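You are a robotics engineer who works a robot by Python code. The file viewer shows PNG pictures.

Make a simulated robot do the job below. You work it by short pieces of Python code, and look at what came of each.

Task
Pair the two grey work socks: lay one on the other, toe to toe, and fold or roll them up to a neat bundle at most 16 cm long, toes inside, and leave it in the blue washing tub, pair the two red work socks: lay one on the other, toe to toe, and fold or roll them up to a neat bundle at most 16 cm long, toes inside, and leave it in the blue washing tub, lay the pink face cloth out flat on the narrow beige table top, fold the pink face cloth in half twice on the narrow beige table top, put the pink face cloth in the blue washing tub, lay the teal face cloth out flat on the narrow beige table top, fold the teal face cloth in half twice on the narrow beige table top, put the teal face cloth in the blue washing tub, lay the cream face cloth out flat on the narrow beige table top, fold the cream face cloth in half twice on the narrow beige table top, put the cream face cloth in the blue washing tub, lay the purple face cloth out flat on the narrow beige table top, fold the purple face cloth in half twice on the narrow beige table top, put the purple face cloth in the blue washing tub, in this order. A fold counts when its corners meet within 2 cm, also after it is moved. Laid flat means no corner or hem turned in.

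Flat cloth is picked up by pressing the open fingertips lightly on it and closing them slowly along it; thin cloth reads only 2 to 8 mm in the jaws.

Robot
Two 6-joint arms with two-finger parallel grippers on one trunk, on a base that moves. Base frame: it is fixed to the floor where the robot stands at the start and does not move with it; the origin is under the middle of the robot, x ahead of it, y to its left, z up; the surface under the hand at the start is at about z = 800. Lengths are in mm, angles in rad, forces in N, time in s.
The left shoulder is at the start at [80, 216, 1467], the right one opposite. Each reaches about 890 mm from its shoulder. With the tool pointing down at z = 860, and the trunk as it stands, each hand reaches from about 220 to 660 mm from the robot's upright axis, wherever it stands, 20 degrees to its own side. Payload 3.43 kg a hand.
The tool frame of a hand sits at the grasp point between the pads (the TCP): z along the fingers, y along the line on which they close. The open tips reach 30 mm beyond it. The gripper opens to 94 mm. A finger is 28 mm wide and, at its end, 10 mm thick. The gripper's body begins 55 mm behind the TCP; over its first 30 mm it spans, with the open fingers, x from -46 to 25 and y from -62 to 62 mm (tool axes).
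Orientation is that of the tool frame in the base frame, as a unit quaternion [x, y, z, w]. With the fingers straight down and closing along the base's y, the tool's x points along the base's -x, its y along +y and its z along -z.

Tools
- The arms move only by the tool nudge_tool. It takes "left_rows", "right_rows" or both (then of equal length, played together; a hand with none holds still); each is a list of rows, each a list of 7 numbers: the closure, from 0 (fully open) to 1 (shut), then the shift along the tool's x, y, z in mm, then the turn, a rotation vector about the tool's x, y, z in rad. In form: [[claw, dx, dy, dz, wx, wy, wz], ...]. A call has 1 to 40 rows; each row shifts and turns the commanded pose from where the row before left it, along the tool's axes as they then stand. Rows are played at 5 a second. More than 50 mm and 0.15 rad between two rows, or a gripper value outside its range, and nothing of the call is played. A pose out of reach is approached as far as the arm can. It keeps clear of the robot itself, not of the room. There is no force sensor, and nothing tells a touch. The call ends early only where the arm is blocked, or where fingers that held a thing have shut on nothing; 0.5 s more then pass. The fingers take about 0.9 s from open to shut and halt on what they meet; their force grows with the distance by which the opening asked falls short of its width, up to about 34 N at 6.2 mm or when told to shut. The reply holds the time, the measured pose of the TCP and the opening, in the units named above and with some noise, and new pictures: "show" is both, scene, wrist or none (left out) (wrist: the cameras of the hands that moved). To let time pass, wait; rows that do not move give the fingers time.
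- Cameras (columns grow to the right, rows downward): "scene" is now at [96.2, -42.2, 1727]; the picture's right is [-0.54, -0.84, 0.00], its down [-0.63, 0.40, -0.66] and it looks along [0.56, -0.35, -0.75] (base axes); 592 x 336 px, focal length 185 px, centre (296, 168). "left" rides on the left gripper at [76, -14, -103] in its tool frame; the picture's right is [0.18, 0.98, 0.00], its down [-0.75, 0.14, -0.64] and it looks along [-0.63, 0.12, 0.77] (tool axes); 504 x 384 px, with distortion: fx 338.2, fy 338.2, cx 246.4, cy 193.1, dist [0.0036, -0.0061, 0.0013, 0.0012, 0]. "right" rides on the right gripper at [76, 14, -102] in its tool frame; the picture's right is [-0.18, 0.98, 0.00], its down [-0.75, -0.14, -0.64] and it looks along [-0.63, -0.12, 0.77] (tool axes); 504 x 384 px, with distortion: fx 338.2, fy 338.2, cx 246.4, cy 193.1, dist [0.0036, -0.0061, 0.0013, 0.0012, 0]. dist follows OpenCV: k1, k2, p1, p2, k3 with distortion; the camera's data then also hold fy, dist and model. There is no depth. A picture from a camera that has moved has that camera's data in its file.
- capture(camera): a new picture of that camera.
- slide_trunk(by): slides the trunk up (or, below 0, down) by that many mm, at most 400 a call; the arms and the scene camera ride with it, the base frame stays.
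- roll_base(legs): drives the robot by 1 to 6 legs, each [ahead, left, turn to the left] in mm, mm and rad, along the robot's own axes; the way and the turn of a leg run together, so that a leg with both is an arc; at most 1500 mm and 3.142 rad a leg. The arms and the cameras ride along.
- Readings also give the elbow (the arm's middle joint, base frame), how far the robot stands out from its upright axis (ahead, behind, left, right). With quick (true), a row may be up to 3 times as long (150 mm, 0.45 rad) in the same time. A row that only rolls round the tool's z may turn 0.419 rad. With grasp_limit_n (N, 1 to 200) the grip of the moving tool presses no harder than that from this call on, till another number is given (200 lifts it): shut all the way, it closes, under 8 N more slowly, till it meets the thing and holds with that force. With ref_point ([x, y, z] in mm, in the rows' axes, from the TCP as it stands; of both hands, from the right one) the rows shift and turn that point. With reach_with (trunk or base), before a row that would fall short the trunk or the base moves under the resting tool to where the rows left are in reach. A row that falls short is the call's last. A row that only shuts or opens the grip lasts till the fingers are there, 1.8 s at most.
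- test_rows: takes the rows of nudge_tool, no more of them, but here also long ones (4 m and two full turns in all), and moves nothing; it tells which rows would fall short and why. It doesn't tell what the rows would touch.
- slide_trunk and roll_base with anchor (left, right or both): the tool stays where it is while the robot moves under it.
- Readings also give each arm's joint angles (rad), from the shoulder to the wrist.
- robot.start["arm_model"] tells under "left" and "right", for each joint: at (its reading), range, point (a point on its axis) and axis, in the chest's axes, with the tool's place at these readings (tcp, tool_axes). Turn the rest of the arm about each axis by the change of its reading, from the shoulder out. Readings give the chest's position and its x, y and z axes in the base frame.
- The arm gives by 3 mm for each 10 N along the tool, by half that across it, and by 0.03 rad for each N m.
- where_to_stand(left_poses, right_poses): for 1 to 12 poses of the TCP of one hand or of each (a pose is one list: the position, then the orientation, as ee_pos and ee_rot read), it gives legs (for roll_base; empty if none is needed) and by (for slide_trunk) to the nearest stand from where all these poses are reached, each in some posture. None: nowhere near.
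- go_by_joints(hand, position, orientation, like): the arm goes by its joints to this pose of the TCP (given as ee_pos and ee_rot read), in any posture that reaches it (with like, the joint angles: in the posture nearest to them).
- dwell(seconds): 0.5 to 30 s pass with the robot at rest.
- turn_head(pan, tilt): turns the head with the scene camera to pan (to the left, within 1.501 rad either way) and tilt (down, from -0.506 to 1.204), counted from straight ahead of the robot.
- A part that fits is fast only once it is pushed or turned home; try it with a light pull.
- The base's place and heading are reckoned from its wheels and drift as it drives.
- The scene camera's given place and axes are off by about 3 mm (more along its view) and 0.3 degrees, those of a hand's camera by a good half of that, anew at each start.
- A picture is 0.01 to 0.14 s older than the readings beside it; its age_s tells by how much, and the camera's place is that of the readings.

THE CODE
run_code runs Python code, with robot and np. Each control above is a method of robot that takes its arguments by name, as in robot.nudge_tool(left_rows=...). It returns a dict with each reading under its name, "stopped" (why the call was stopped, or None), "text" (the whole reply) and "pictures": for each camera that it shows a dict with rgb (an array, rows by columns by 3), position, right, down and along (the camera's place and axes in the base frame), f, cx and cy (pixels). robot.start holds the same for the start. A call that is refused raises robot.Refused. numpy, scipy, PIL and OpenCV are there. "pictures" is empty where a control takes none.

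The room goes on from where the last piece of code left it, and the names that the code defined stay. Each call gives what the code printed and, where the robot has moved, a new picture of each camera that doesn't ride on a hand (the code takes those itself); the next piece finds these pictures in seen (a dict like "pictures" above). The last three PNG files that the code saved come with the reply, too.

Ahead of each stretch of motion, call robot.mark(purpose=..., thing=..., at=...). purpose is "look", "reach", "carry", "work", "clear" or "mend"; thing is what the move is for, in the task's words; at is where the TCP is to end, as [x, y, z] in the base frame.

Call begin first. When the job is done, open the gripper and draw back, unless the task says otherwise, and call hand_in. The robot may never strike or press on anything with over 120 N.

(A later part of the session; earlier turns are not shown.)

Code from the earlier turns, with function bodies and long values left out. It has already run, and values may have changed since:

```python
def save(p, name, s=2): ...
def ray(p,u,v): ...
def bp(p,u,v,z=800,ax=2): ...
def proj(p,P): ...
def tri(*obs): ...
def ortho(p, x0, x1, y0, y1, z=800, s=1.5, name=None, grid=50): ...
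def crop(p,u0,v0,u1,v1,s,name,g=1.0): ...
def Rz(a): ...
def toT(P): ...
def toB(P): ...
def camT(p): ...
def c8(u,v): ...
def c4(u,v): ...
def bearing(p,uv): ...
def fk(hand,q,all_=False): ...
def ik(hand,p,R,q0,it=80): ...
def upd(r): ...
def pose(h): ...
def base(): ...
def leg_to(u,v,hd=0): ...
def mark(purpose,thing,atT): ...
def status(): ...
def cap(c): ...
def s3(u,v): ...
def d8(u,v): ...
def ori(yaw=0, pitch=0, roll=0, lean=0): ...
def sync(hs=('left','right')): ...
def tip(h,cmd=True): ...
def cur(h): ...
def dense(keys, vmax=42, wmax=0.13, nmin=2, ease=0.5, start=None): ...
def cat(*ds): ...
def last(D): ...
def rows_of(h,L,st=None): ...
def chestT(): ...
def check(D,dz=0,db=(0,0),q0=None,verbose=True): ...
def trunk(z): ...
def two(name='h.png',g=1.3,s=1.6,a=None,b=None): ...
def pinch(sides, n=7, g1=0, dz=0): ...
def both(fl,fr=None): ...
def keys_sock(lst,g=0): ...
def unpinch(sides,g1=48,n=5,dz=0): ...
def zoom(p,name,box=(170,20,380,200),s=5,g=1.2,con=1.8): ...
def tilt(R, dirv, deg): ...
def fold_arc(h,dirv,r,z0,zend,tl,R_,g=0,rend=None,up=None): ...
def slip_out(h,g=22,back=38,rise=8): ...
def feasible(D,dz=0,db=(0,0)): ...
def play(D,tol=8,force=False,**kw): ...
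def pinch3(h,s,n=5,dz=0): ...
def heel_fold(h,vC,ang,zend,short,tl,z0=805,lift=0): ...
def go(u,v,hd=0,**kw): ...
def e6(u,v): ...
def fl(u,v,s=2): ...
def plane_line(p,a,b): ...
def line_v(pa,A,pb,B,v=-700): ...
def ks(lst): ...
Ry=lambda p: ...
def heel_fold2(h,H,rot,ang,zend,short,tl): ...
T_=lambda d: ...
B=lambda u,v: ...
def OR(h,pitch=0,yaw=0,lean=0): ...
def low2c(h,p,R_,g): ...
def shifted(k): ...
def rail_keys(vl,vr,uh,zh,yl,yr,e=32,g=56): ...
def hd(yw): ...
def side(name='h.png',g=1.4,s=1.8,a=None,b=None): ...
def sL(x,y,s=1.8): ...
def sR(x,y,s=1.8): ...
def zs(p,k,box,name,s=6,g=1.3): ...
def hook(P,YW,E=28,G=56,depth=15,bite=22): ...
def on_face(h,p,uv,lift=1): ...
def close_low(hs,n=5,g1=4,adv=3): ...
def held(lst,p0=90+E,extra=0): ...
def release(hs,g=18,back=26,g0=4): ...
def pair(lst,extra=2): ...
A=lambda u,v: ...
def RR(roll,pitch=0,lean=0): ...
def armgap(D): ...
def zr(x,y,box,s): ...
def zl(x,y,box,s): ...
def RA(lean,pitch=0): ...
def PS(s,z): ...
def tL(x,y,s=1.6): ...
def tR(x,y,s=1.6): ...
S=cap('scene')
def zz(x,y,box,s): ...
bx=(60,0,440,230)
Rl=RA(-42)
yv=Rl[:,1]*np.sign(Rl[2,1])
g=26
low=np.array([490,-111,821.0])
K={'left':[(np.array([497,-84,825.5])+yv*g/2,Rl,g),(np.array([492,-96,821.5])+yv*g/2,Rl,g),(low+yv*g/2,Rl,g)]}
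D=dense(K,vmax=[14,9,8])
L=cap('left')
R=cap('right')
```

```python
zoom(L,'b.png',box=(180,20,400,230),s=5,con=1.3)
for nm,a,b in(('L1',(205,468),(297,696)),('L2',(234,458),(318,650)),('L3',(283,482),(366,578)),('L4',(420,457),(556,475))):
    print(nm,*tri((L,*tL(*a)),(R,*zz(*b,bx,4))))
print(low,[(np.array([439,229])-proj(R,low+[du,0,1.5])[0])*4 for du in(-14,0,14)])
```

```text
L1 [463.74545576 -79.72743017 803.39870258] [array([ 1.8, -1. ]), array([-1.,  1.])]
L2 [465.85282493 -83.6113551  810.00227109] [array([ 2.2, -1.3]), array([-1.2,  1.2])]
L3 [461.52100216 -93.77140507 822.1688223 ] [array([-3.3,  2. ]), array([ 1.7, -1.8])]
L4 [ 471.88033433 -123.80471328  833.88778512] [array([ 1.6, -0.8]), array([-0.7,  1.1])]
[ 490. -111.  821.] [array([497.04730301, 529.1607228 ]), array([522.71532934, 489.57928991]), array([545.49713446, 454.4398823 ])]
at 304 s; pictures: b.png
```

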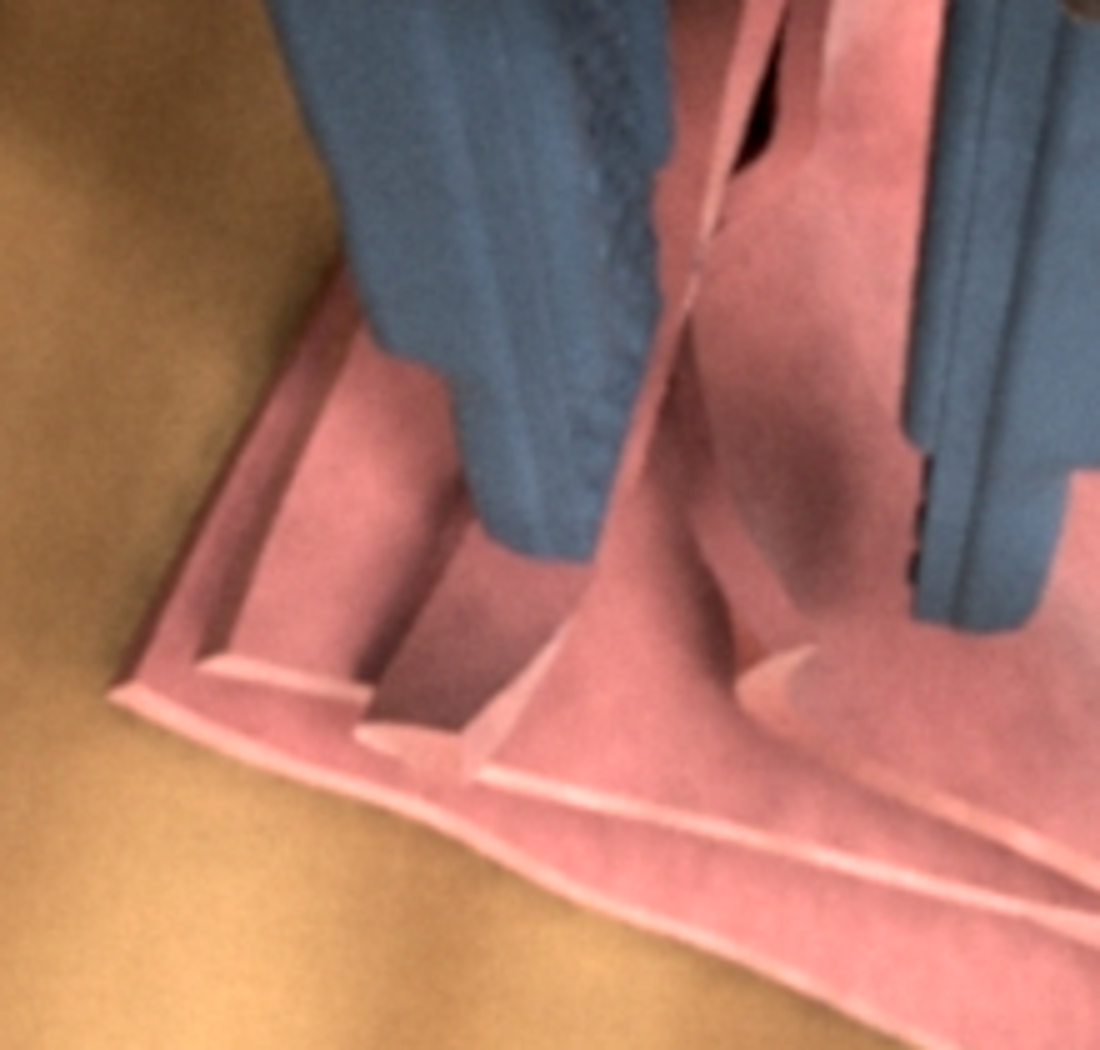

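```python
def lowkey(p,lean,g):
    R_=RA(lean);y=R_[:,1]*np.sign(R_[2,1]);return (np.array(p,float)+y*g/2,R_,g)
K={'left':[lowkey((489,-107,834),-38,26),lowkey((488,-117,837),-29,24),lowkey((488,-121,818.5),-26,24)]}
D=dense(K,vmax=[10,9,8]);check(D);print(armgap({'left':D['left'],'right':[cur('right')]*len(D['left'])}));play(D)
L=cap('left');R=cap('right');zoom(L,'b.png',box=(180,20,400,230),s=4,con=1.3);zoom(R,'a.png',box=(60,0,440,230),s=4,con=1.2)
```

```text
left 7 rows; ik err max 0.0 @ 2 clear (61, 'drilltab', 17) @ 0 dq 0.09 
  qmin [-0.13  0.1   0.    1.49  0.46 -1.75 -0.11] qmax [ 0.03  0.12  0.    1.63  0.71 -1.69  0.04]
(29, 5)
left tip [ 486.6 -132.1  825.9] err [ 0.2 -0.2  2.1] 0.011 gap 23.0 t 305.3
at 305 s; pictures: scene, b.png, a.png
```

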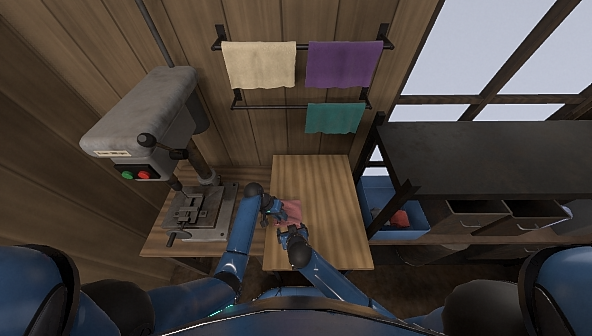

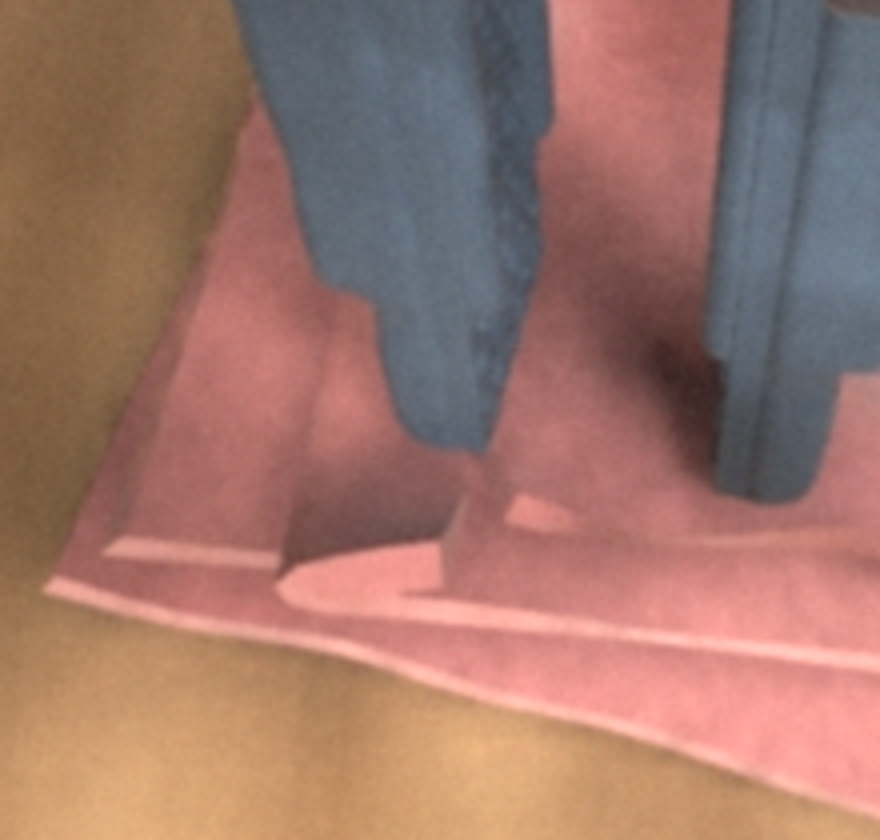

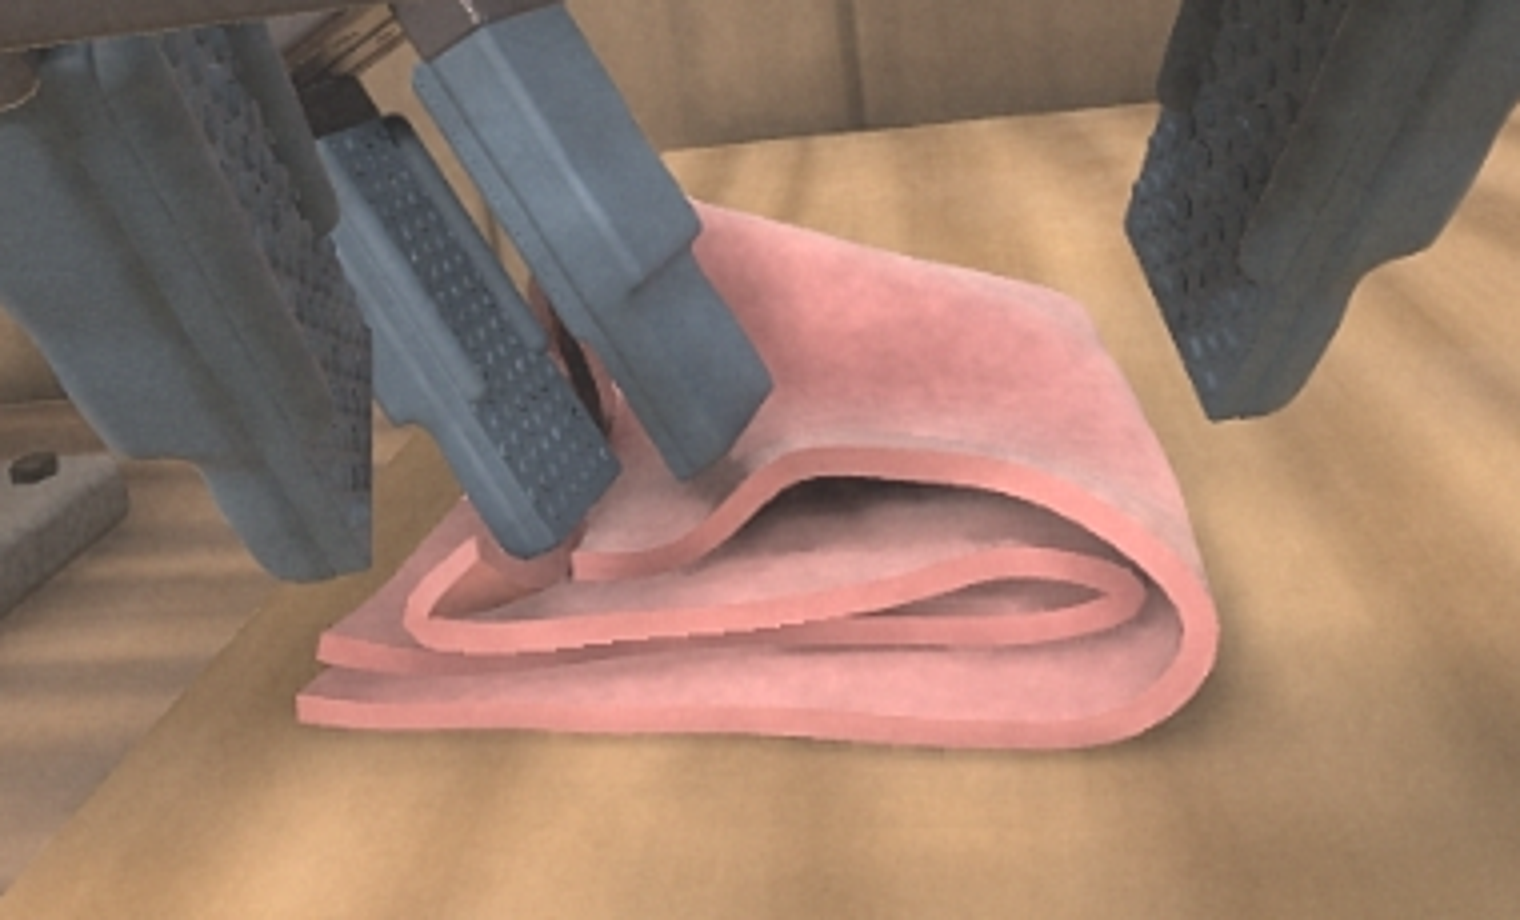

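```python
t,R_,_=cur('left')
play(dense({'left':[(t+[0,5,12],R_,22),(t+[0,2,27],R_,3)]},vmax=10))
L=cap('left');R=cap('right');zoom(L,'b.png',box=(150,0,400,230),s=4,con=1.3);zoom(R,'a.png',box=(60,0,440,230),s=4,con=1.2)
```

```text
left tip [ 486.6 -130.8  852.1] err [ 0.1 -1.1  1.4] 0.006 gap 2.2 t 306.5
at 307 s; pictures: scene, b.png, a.png
```

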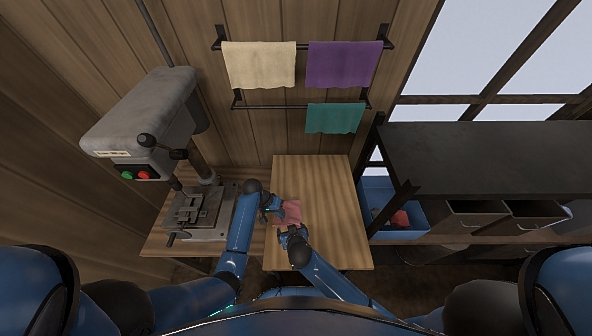

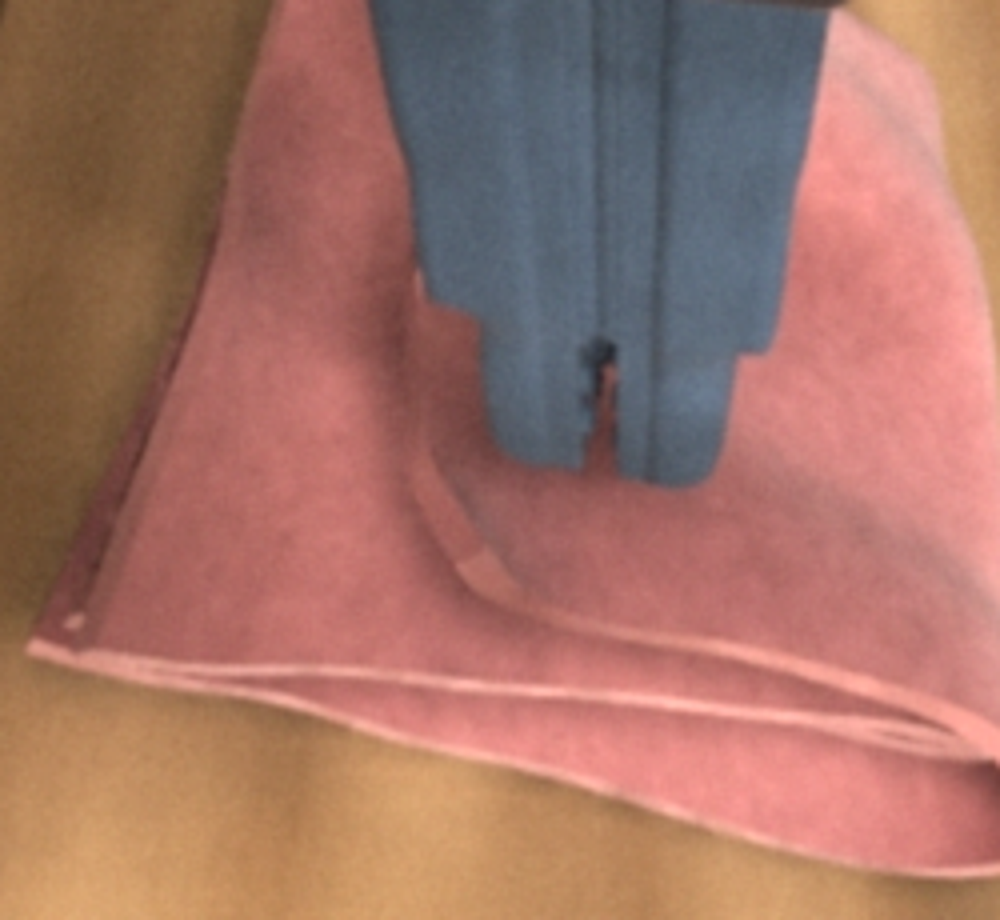

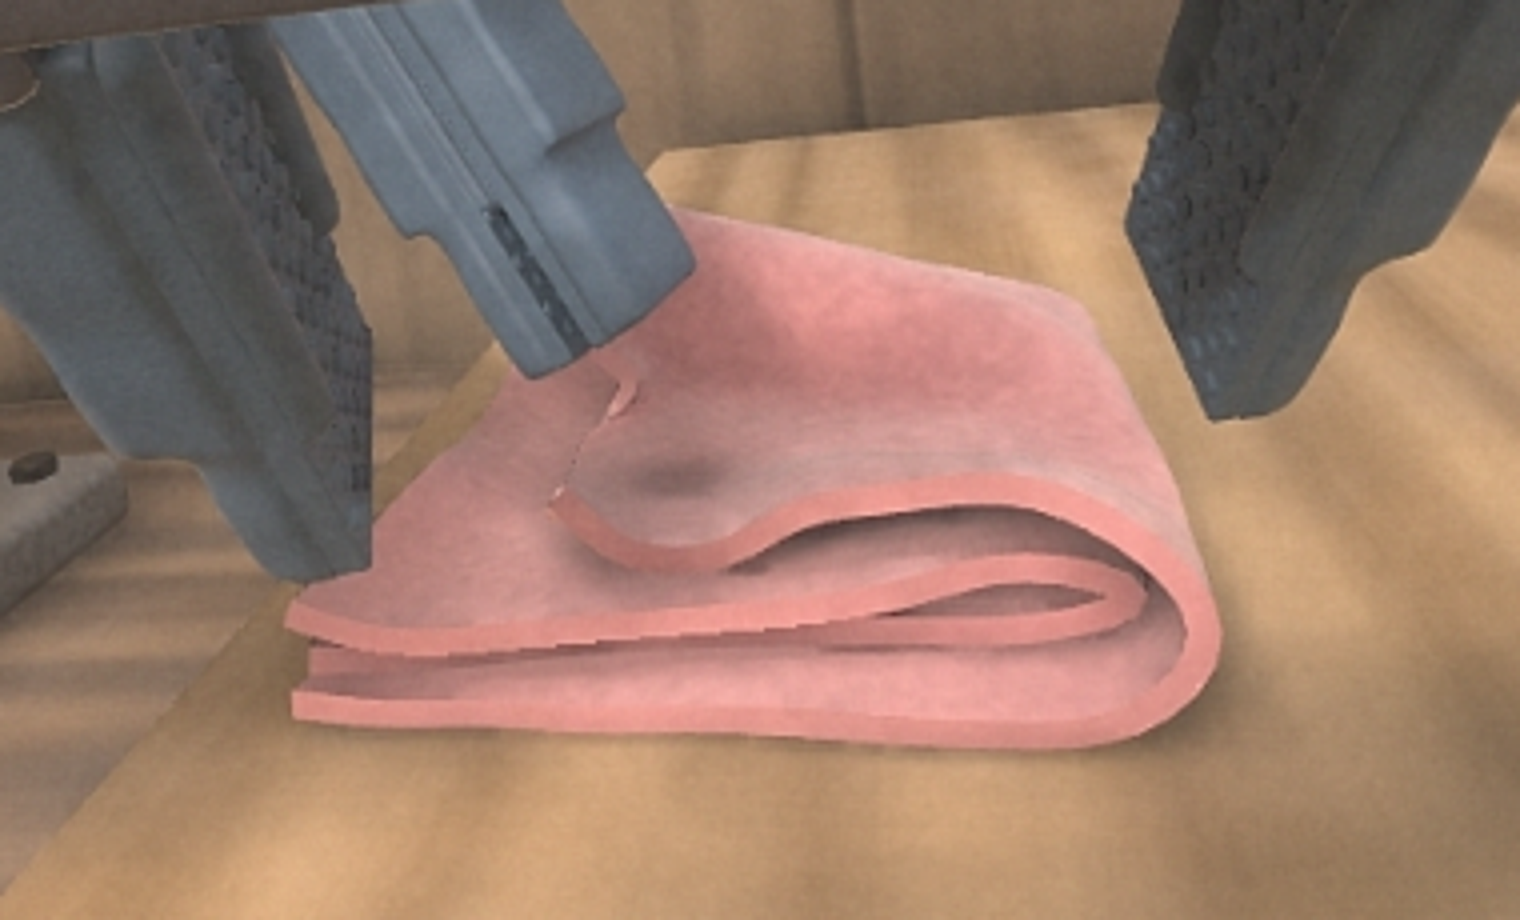

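```python
b2=(150,0,400,230)
for nm,a,b in(('L1',(30,647),(293,704)),('L3',(85,658),(290,614)),('L4',(470,560),(556,500))):
    print(nm,*tri((L,*zz(*a,b2,4)),(R,*zz(*b,bx,4))))
K={'left':[lowkey((488,-114,838),-22,28),lowkey((488,-115,826),-18,28),lowkey((488,-116,815.5),-17,28)]}
D=dense(K,vmax=[10,9,7]);check(D);print(armgap({'left':D['left'],'right':[cur('right')]*len(D['left'])}));play(D)
L=cap('left');R=cap('right');zoom(L,'b.png',box=b2,s=4,con=1.3);zoom(R,'a.png',box=bx,s=4,con=1.2)
```

```text
L1 [460.37636901 -80.62481884 803.85137754] [array([ 1.1, -0.5]), array([-0.8,  0.4])]
L3 [455.93655179 -85.60549005 821.33349479] [array([ 0.8, -0.4]), array([-0.5,  0.3])]
L4 [ 470.72073435 -123.61958034  830.02732638] [array([ 1.2, -0.6]), array([-0.8,  0.7])]
left 5 rows; ik err max 0.0 @ 4 clear (81, 'table', 24) @ 4 dq 0.06 
  qmin [-0.21  0.1   0.    1.62  0.3  -1.77  0.07] qmax [-0.14  0.1   0.    1.67  0.42 -1.7   0.1 ]
(13, 3)
left tip [ 486.3 -130.1  821.4] err [ 0.5 -0.7  1.7] 0.007 gap 28.1 t 307.8
at 308 s; pictures: scene, b.png, a.png
```

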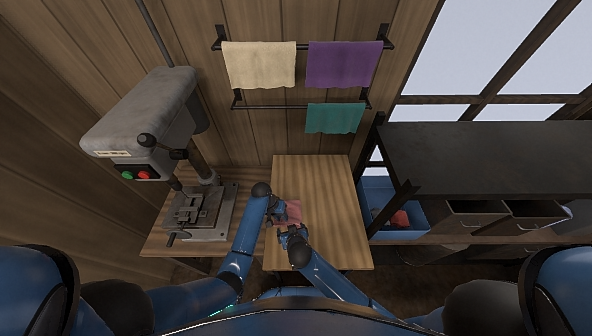

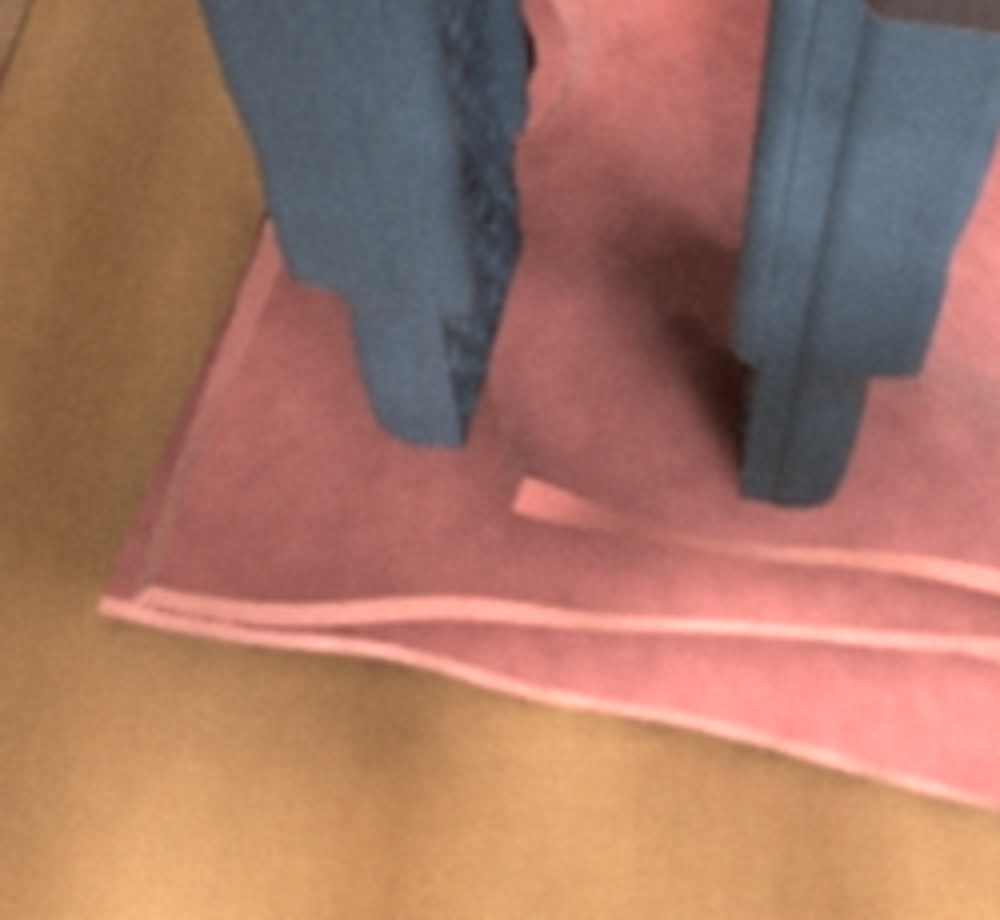

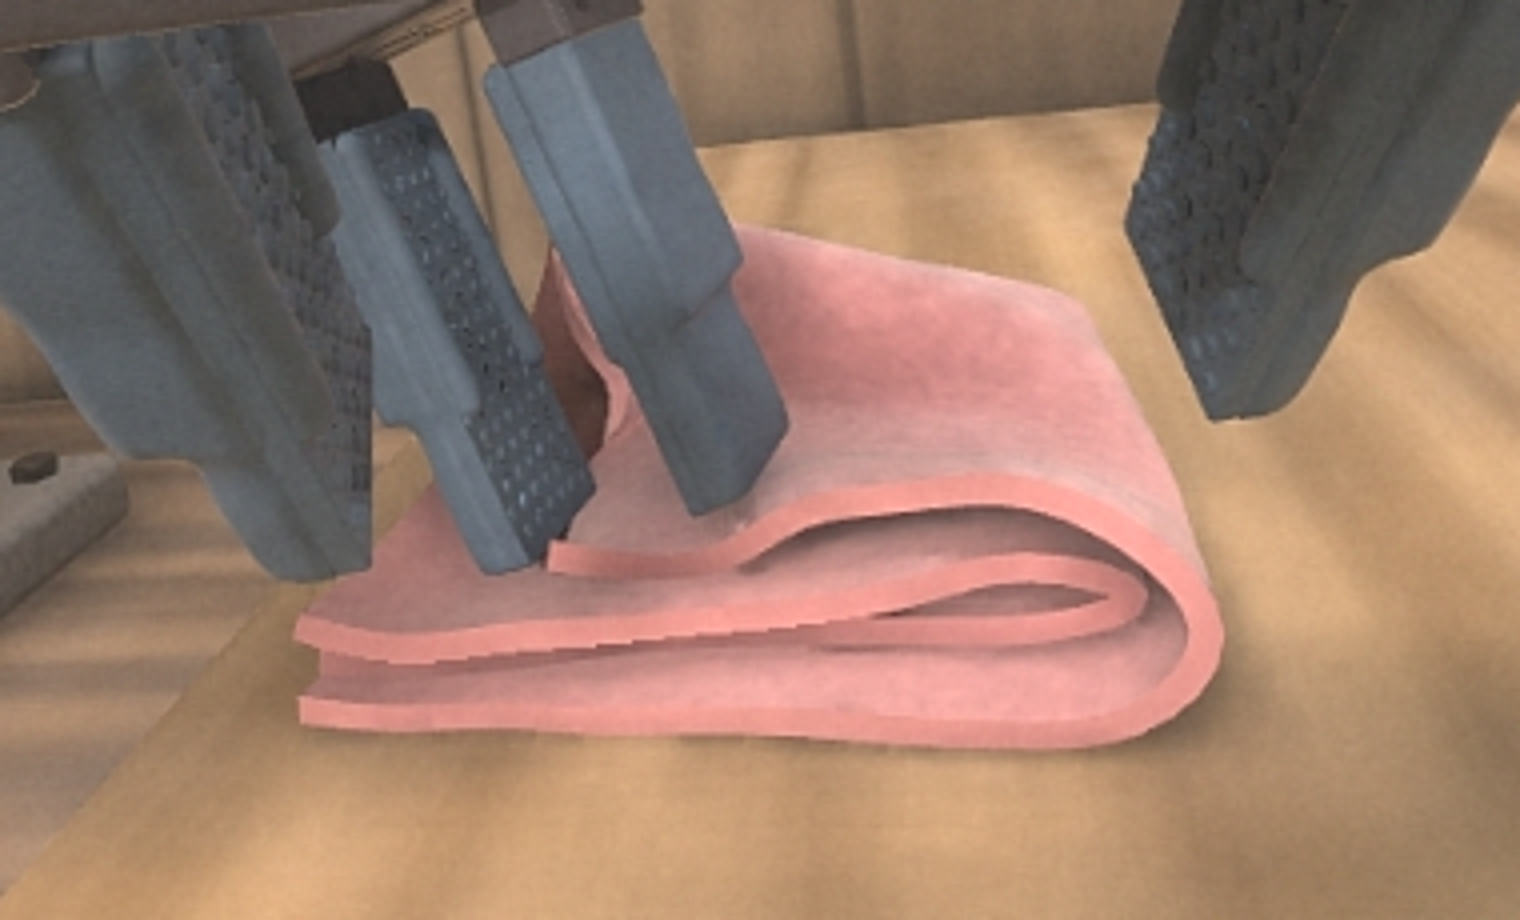

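```python
K={'left':[lowkey((488,-111,817),-17,30),lowkey((488,-107,815),-17,34)]}
play(dense(K,vmax=7))
L=cap('left');R=cap('right');zoom(L,'b.png',box=b2,s=4,con=1.3);zoom(R,'a.png',box=bx,s=4,con=1.2)
```

```text
left tip [ 485.9 -124.4  822. ] err [ 0.6 -1.2  1.9] 0.007 gap 34.2 t 308.8
at 309 s; pictures: scene, b.png, a.png
```

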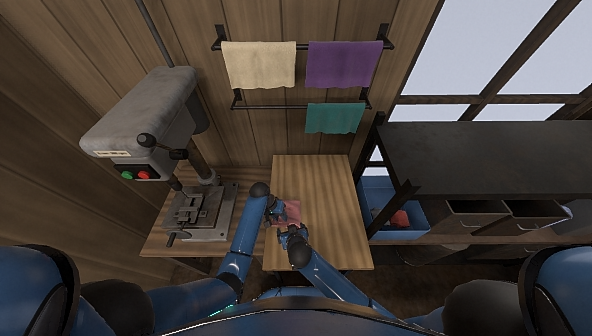

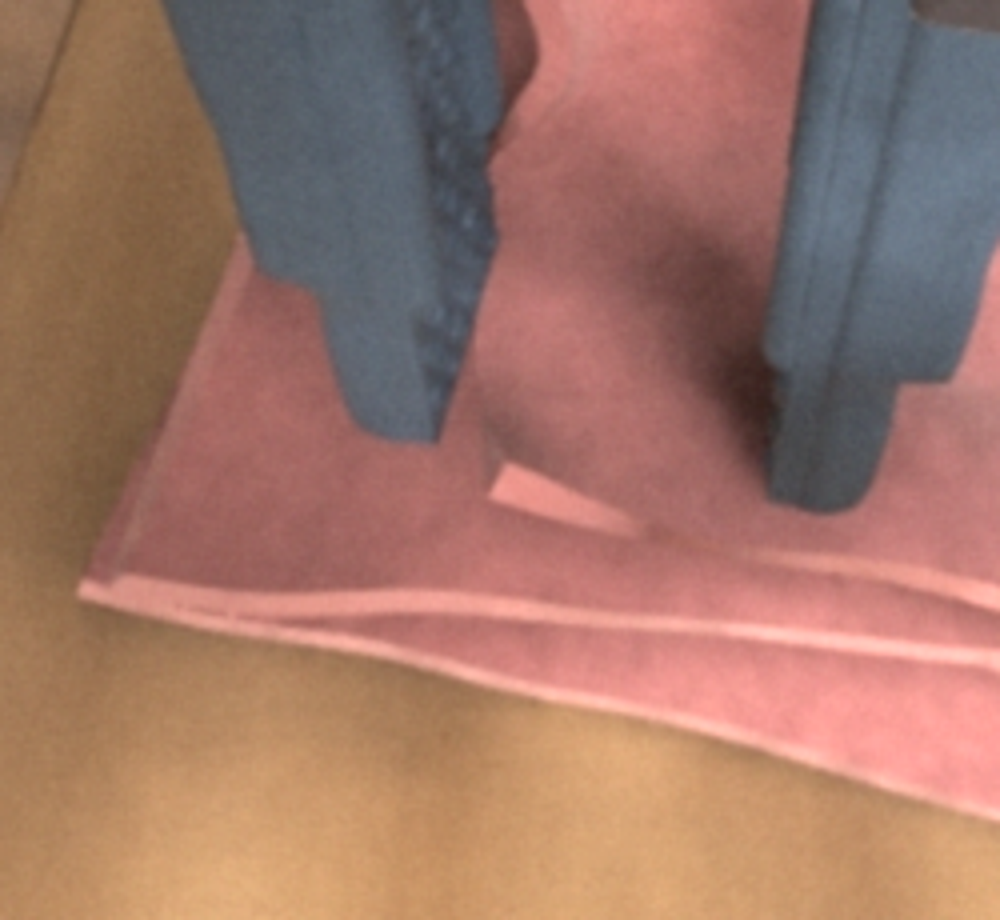

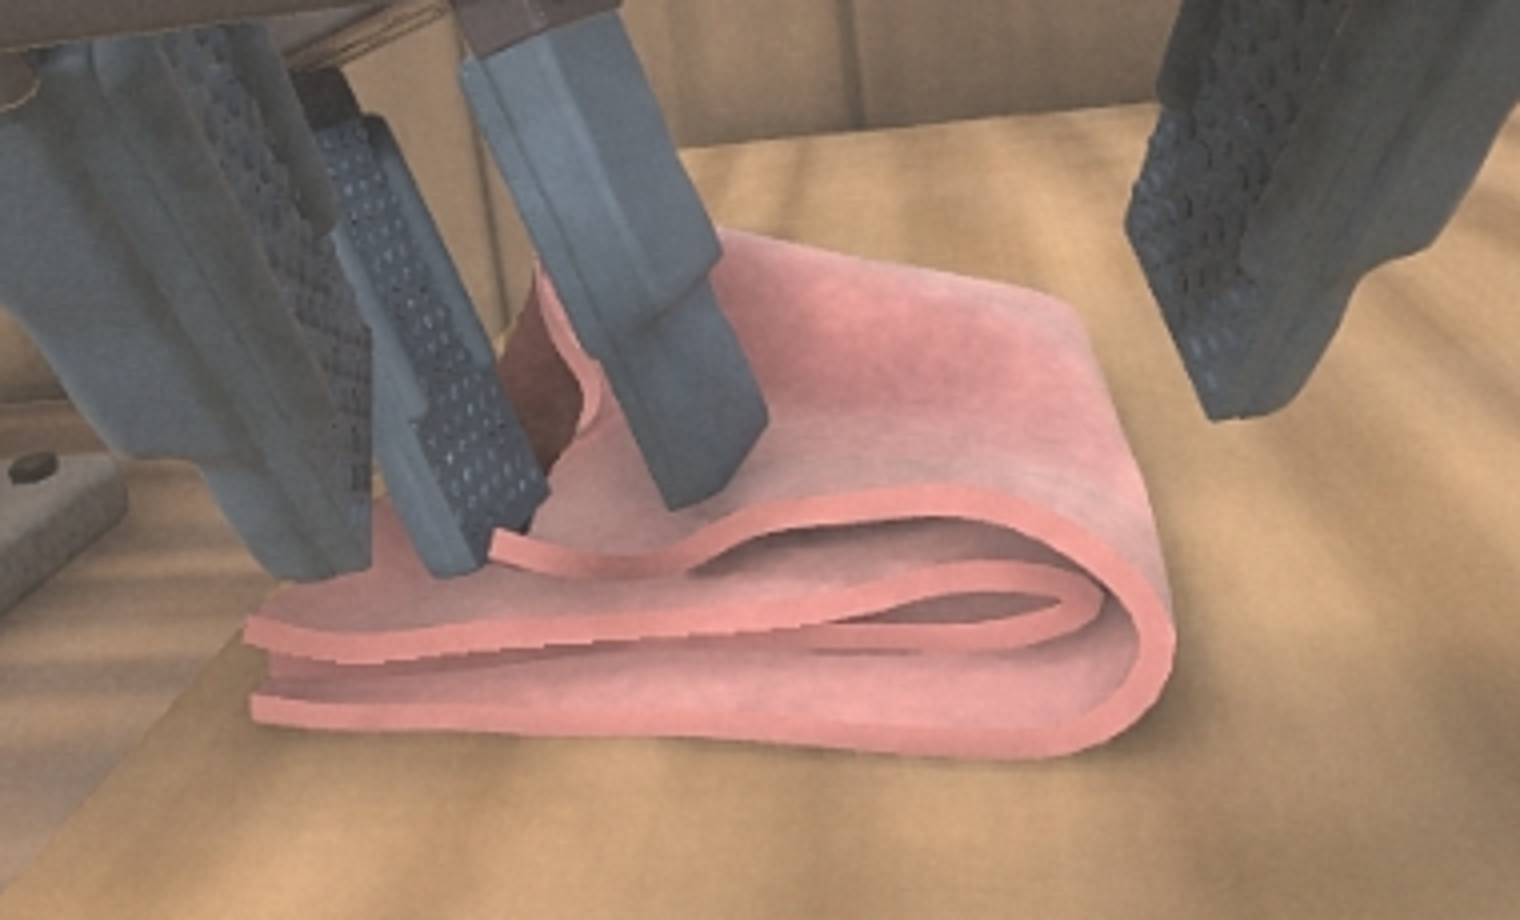

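```python
K={'left':[lowkey((487,-107,826),-18,34),lowkey((480,-98,827),-20,38),lowkey((479,-97,816),-20,40)]}
D=dense(K,vmax=7);print(armgap({'left':D['left'],'right':[cur('right')]*len(D['left'])}));play(D)
L=cap('left');R=cap('right');zoom(L,'b.png',box=b2,s=4,con=1.3);zoom(R,'a.png',box=bx,s=4,con=1.2)
```

```text
(17, 0)
left tip [ 476.1 -116.   824.4] err [-0.1 -0.4  1.6] 0.007 gap 39.2 t 310.4
at 310 s; pictures: scene, b.png, a.png
```

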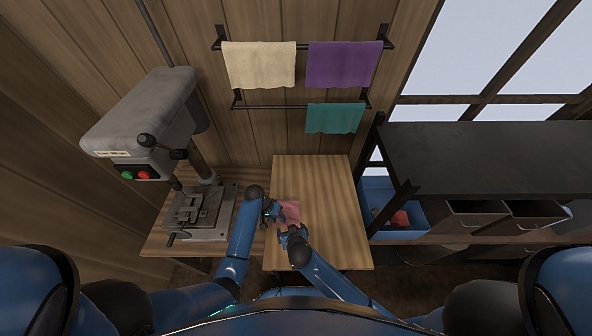

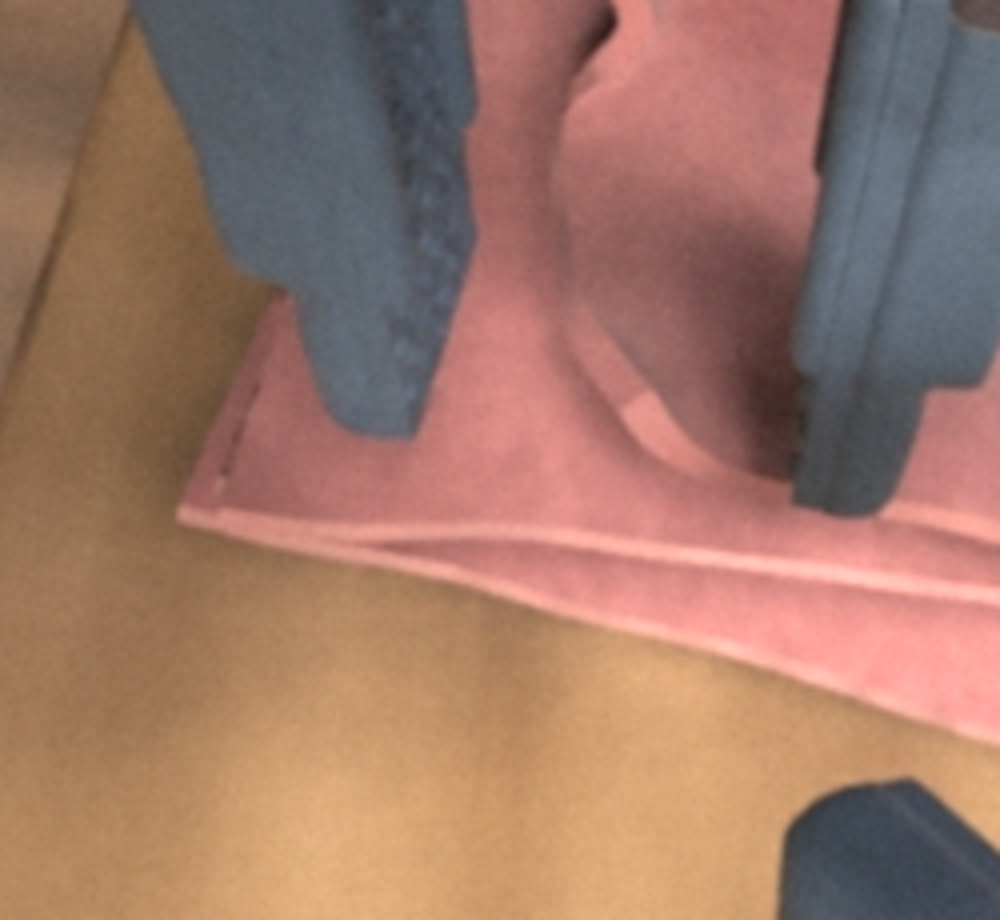

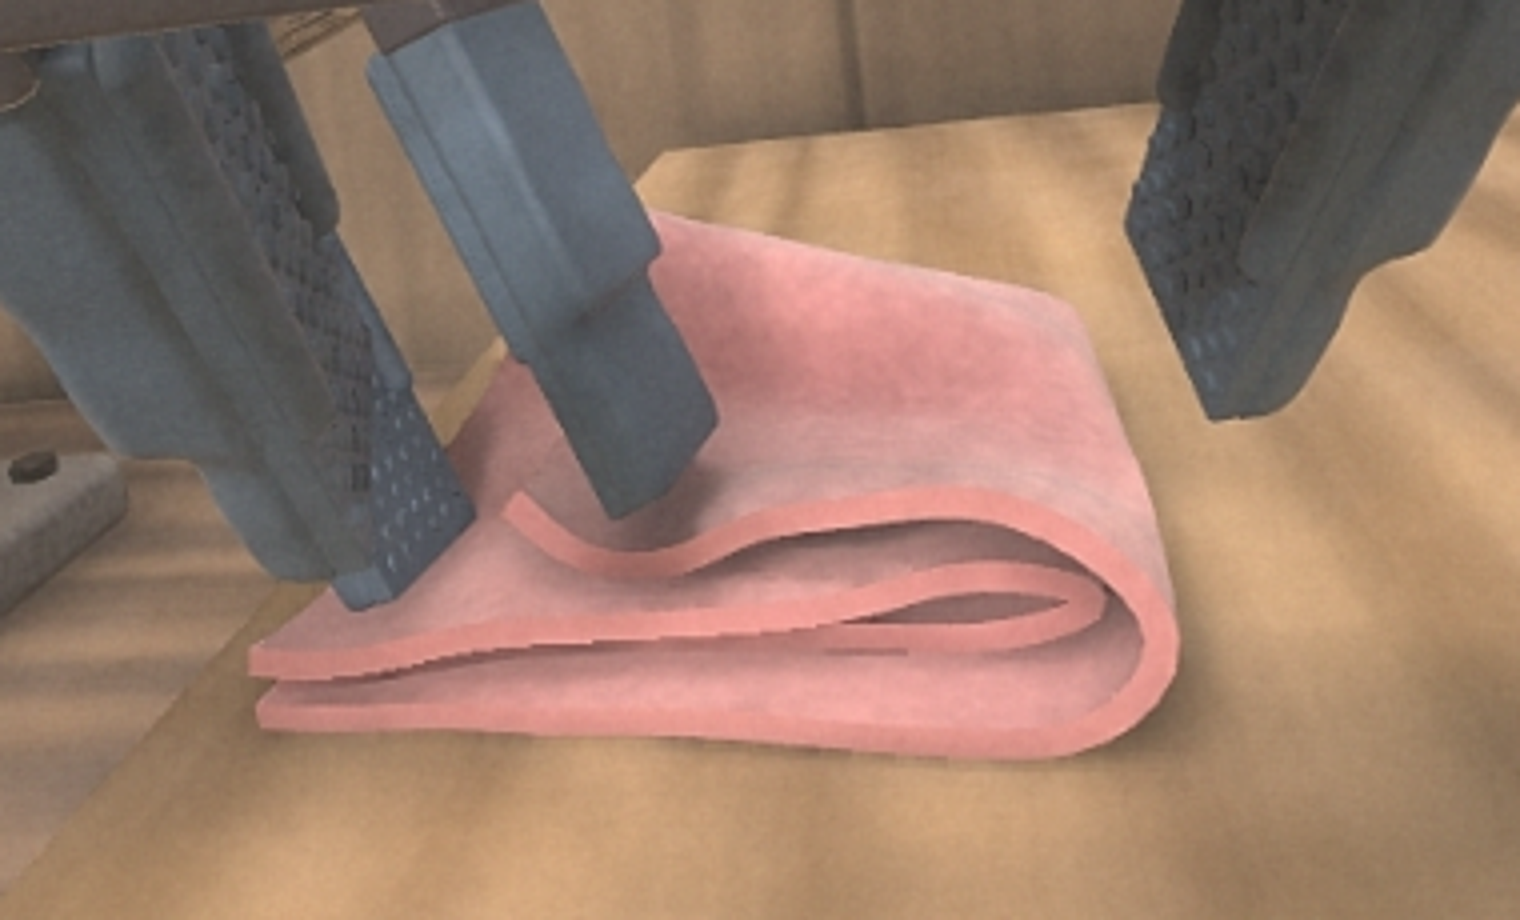

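```python
Rl=RA(-20)
K={'left':[lowkey((478,-104,819),-20,32),lowkey((477,-116,819),-20,19),(np.array([476,-128,819.5]),Rl,4),(np.array([476,-129,819.5]),Rl,0),(np.array([476,-129,819.5]),Rl,0)]}
play(K)
L=cap('left');R=cap('right');zoom(L,'b.png',box=b2,s=4,con=1.3);zoom(R,'a.png',box=bx,s=4,con=1.2)
```

```text
left tip [ 476.4 -129.7  821.4] err [ 0.2 -0.7  1.9] 0.007 gap 2.9 t 311.8
at 312 s; pictures: scene, b.png, a.png
```

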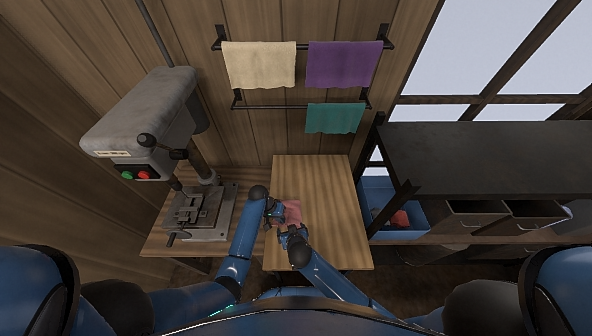

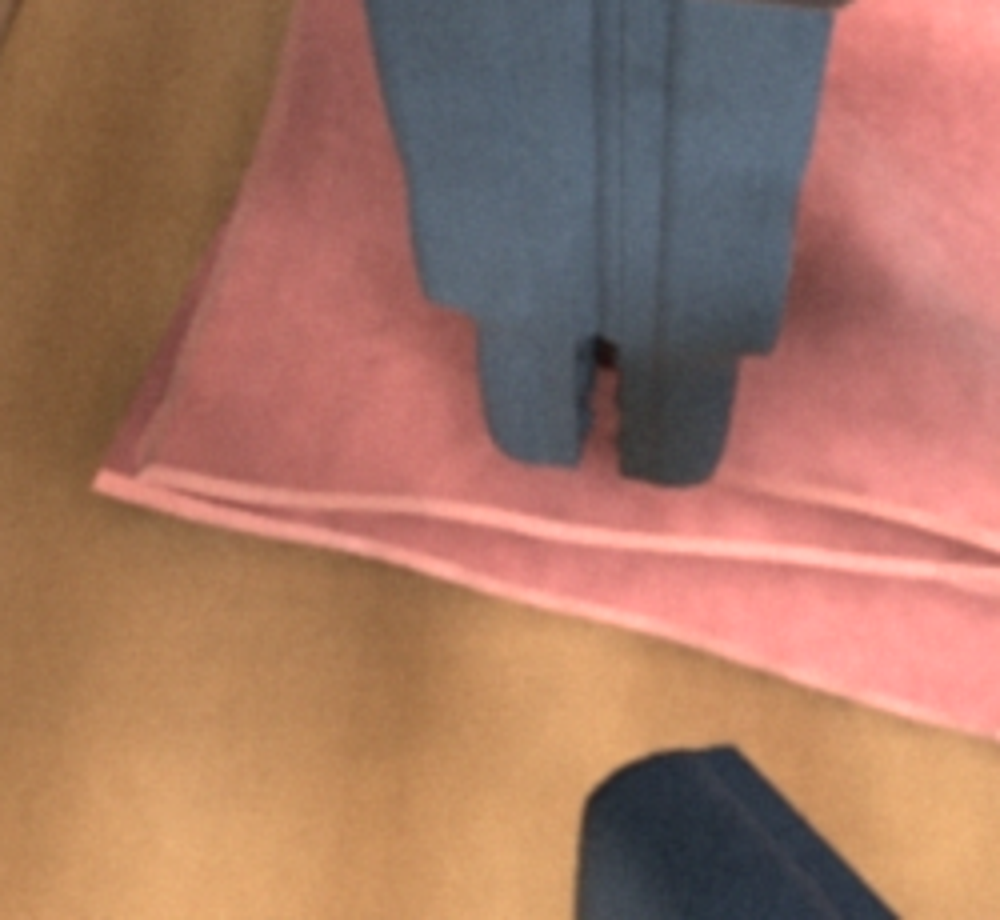

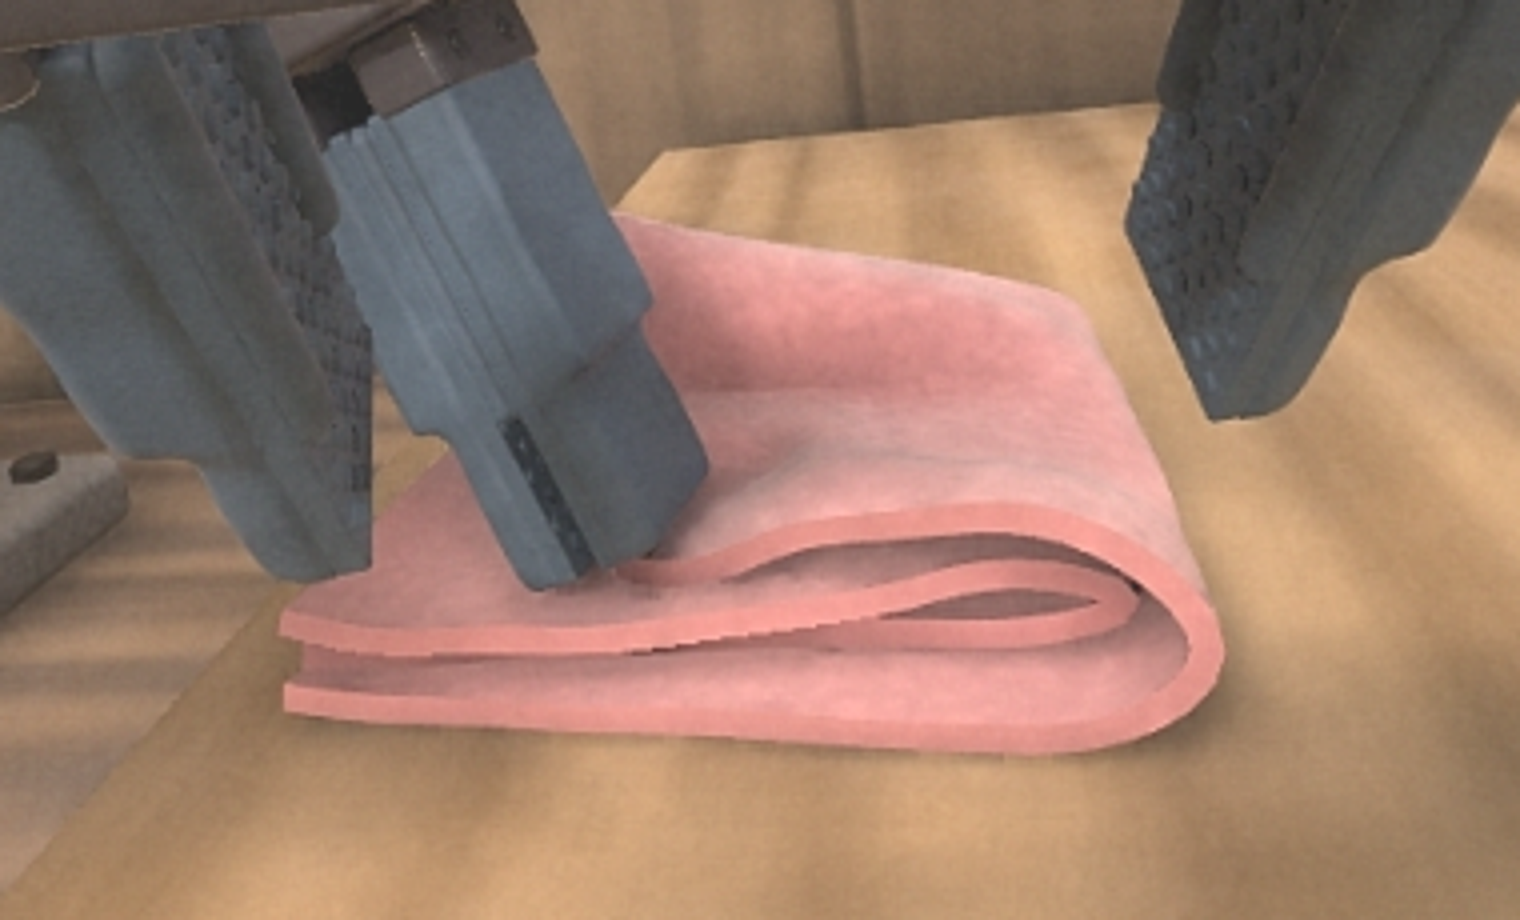

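```python
K={'left':[(np.array([475,-124,831.]),RA(-26),0),(np.array([471,-108,833.]),RA(-34),0),(np.array([468,-96,828.]),RA(-38),0)]}
D=dense(K,vmax=8);check(D);print(armgap({'left':D['left'],'right':[cur('right')]*len(D['left'])}));play(D)
L=cap('left');R=cap('right');zoom(L,'b.png',box=b2,s=4,con=1.3);zoom(R,'a.png',box=bx,s=4,con=1.2)
```

```text
left 8 rows; ik err max 0.0 @ 3 clear (49, 'drilltab', 17) @ 7 dq 0.06 
  qmin [-0.17  0.06  0.    1.57  0.38 -1.76 -0.14] qmax [ 0.07  0.07  0.    1.66  0.66 -1.71  0.06]
(17, 0)
left tip [468.1 -96.8 829.7] err [-0.  -0.7  1.7] 0.006 gap 2.9 t 313.8
at 314 s; pictures: scene, b.png, a.png
```

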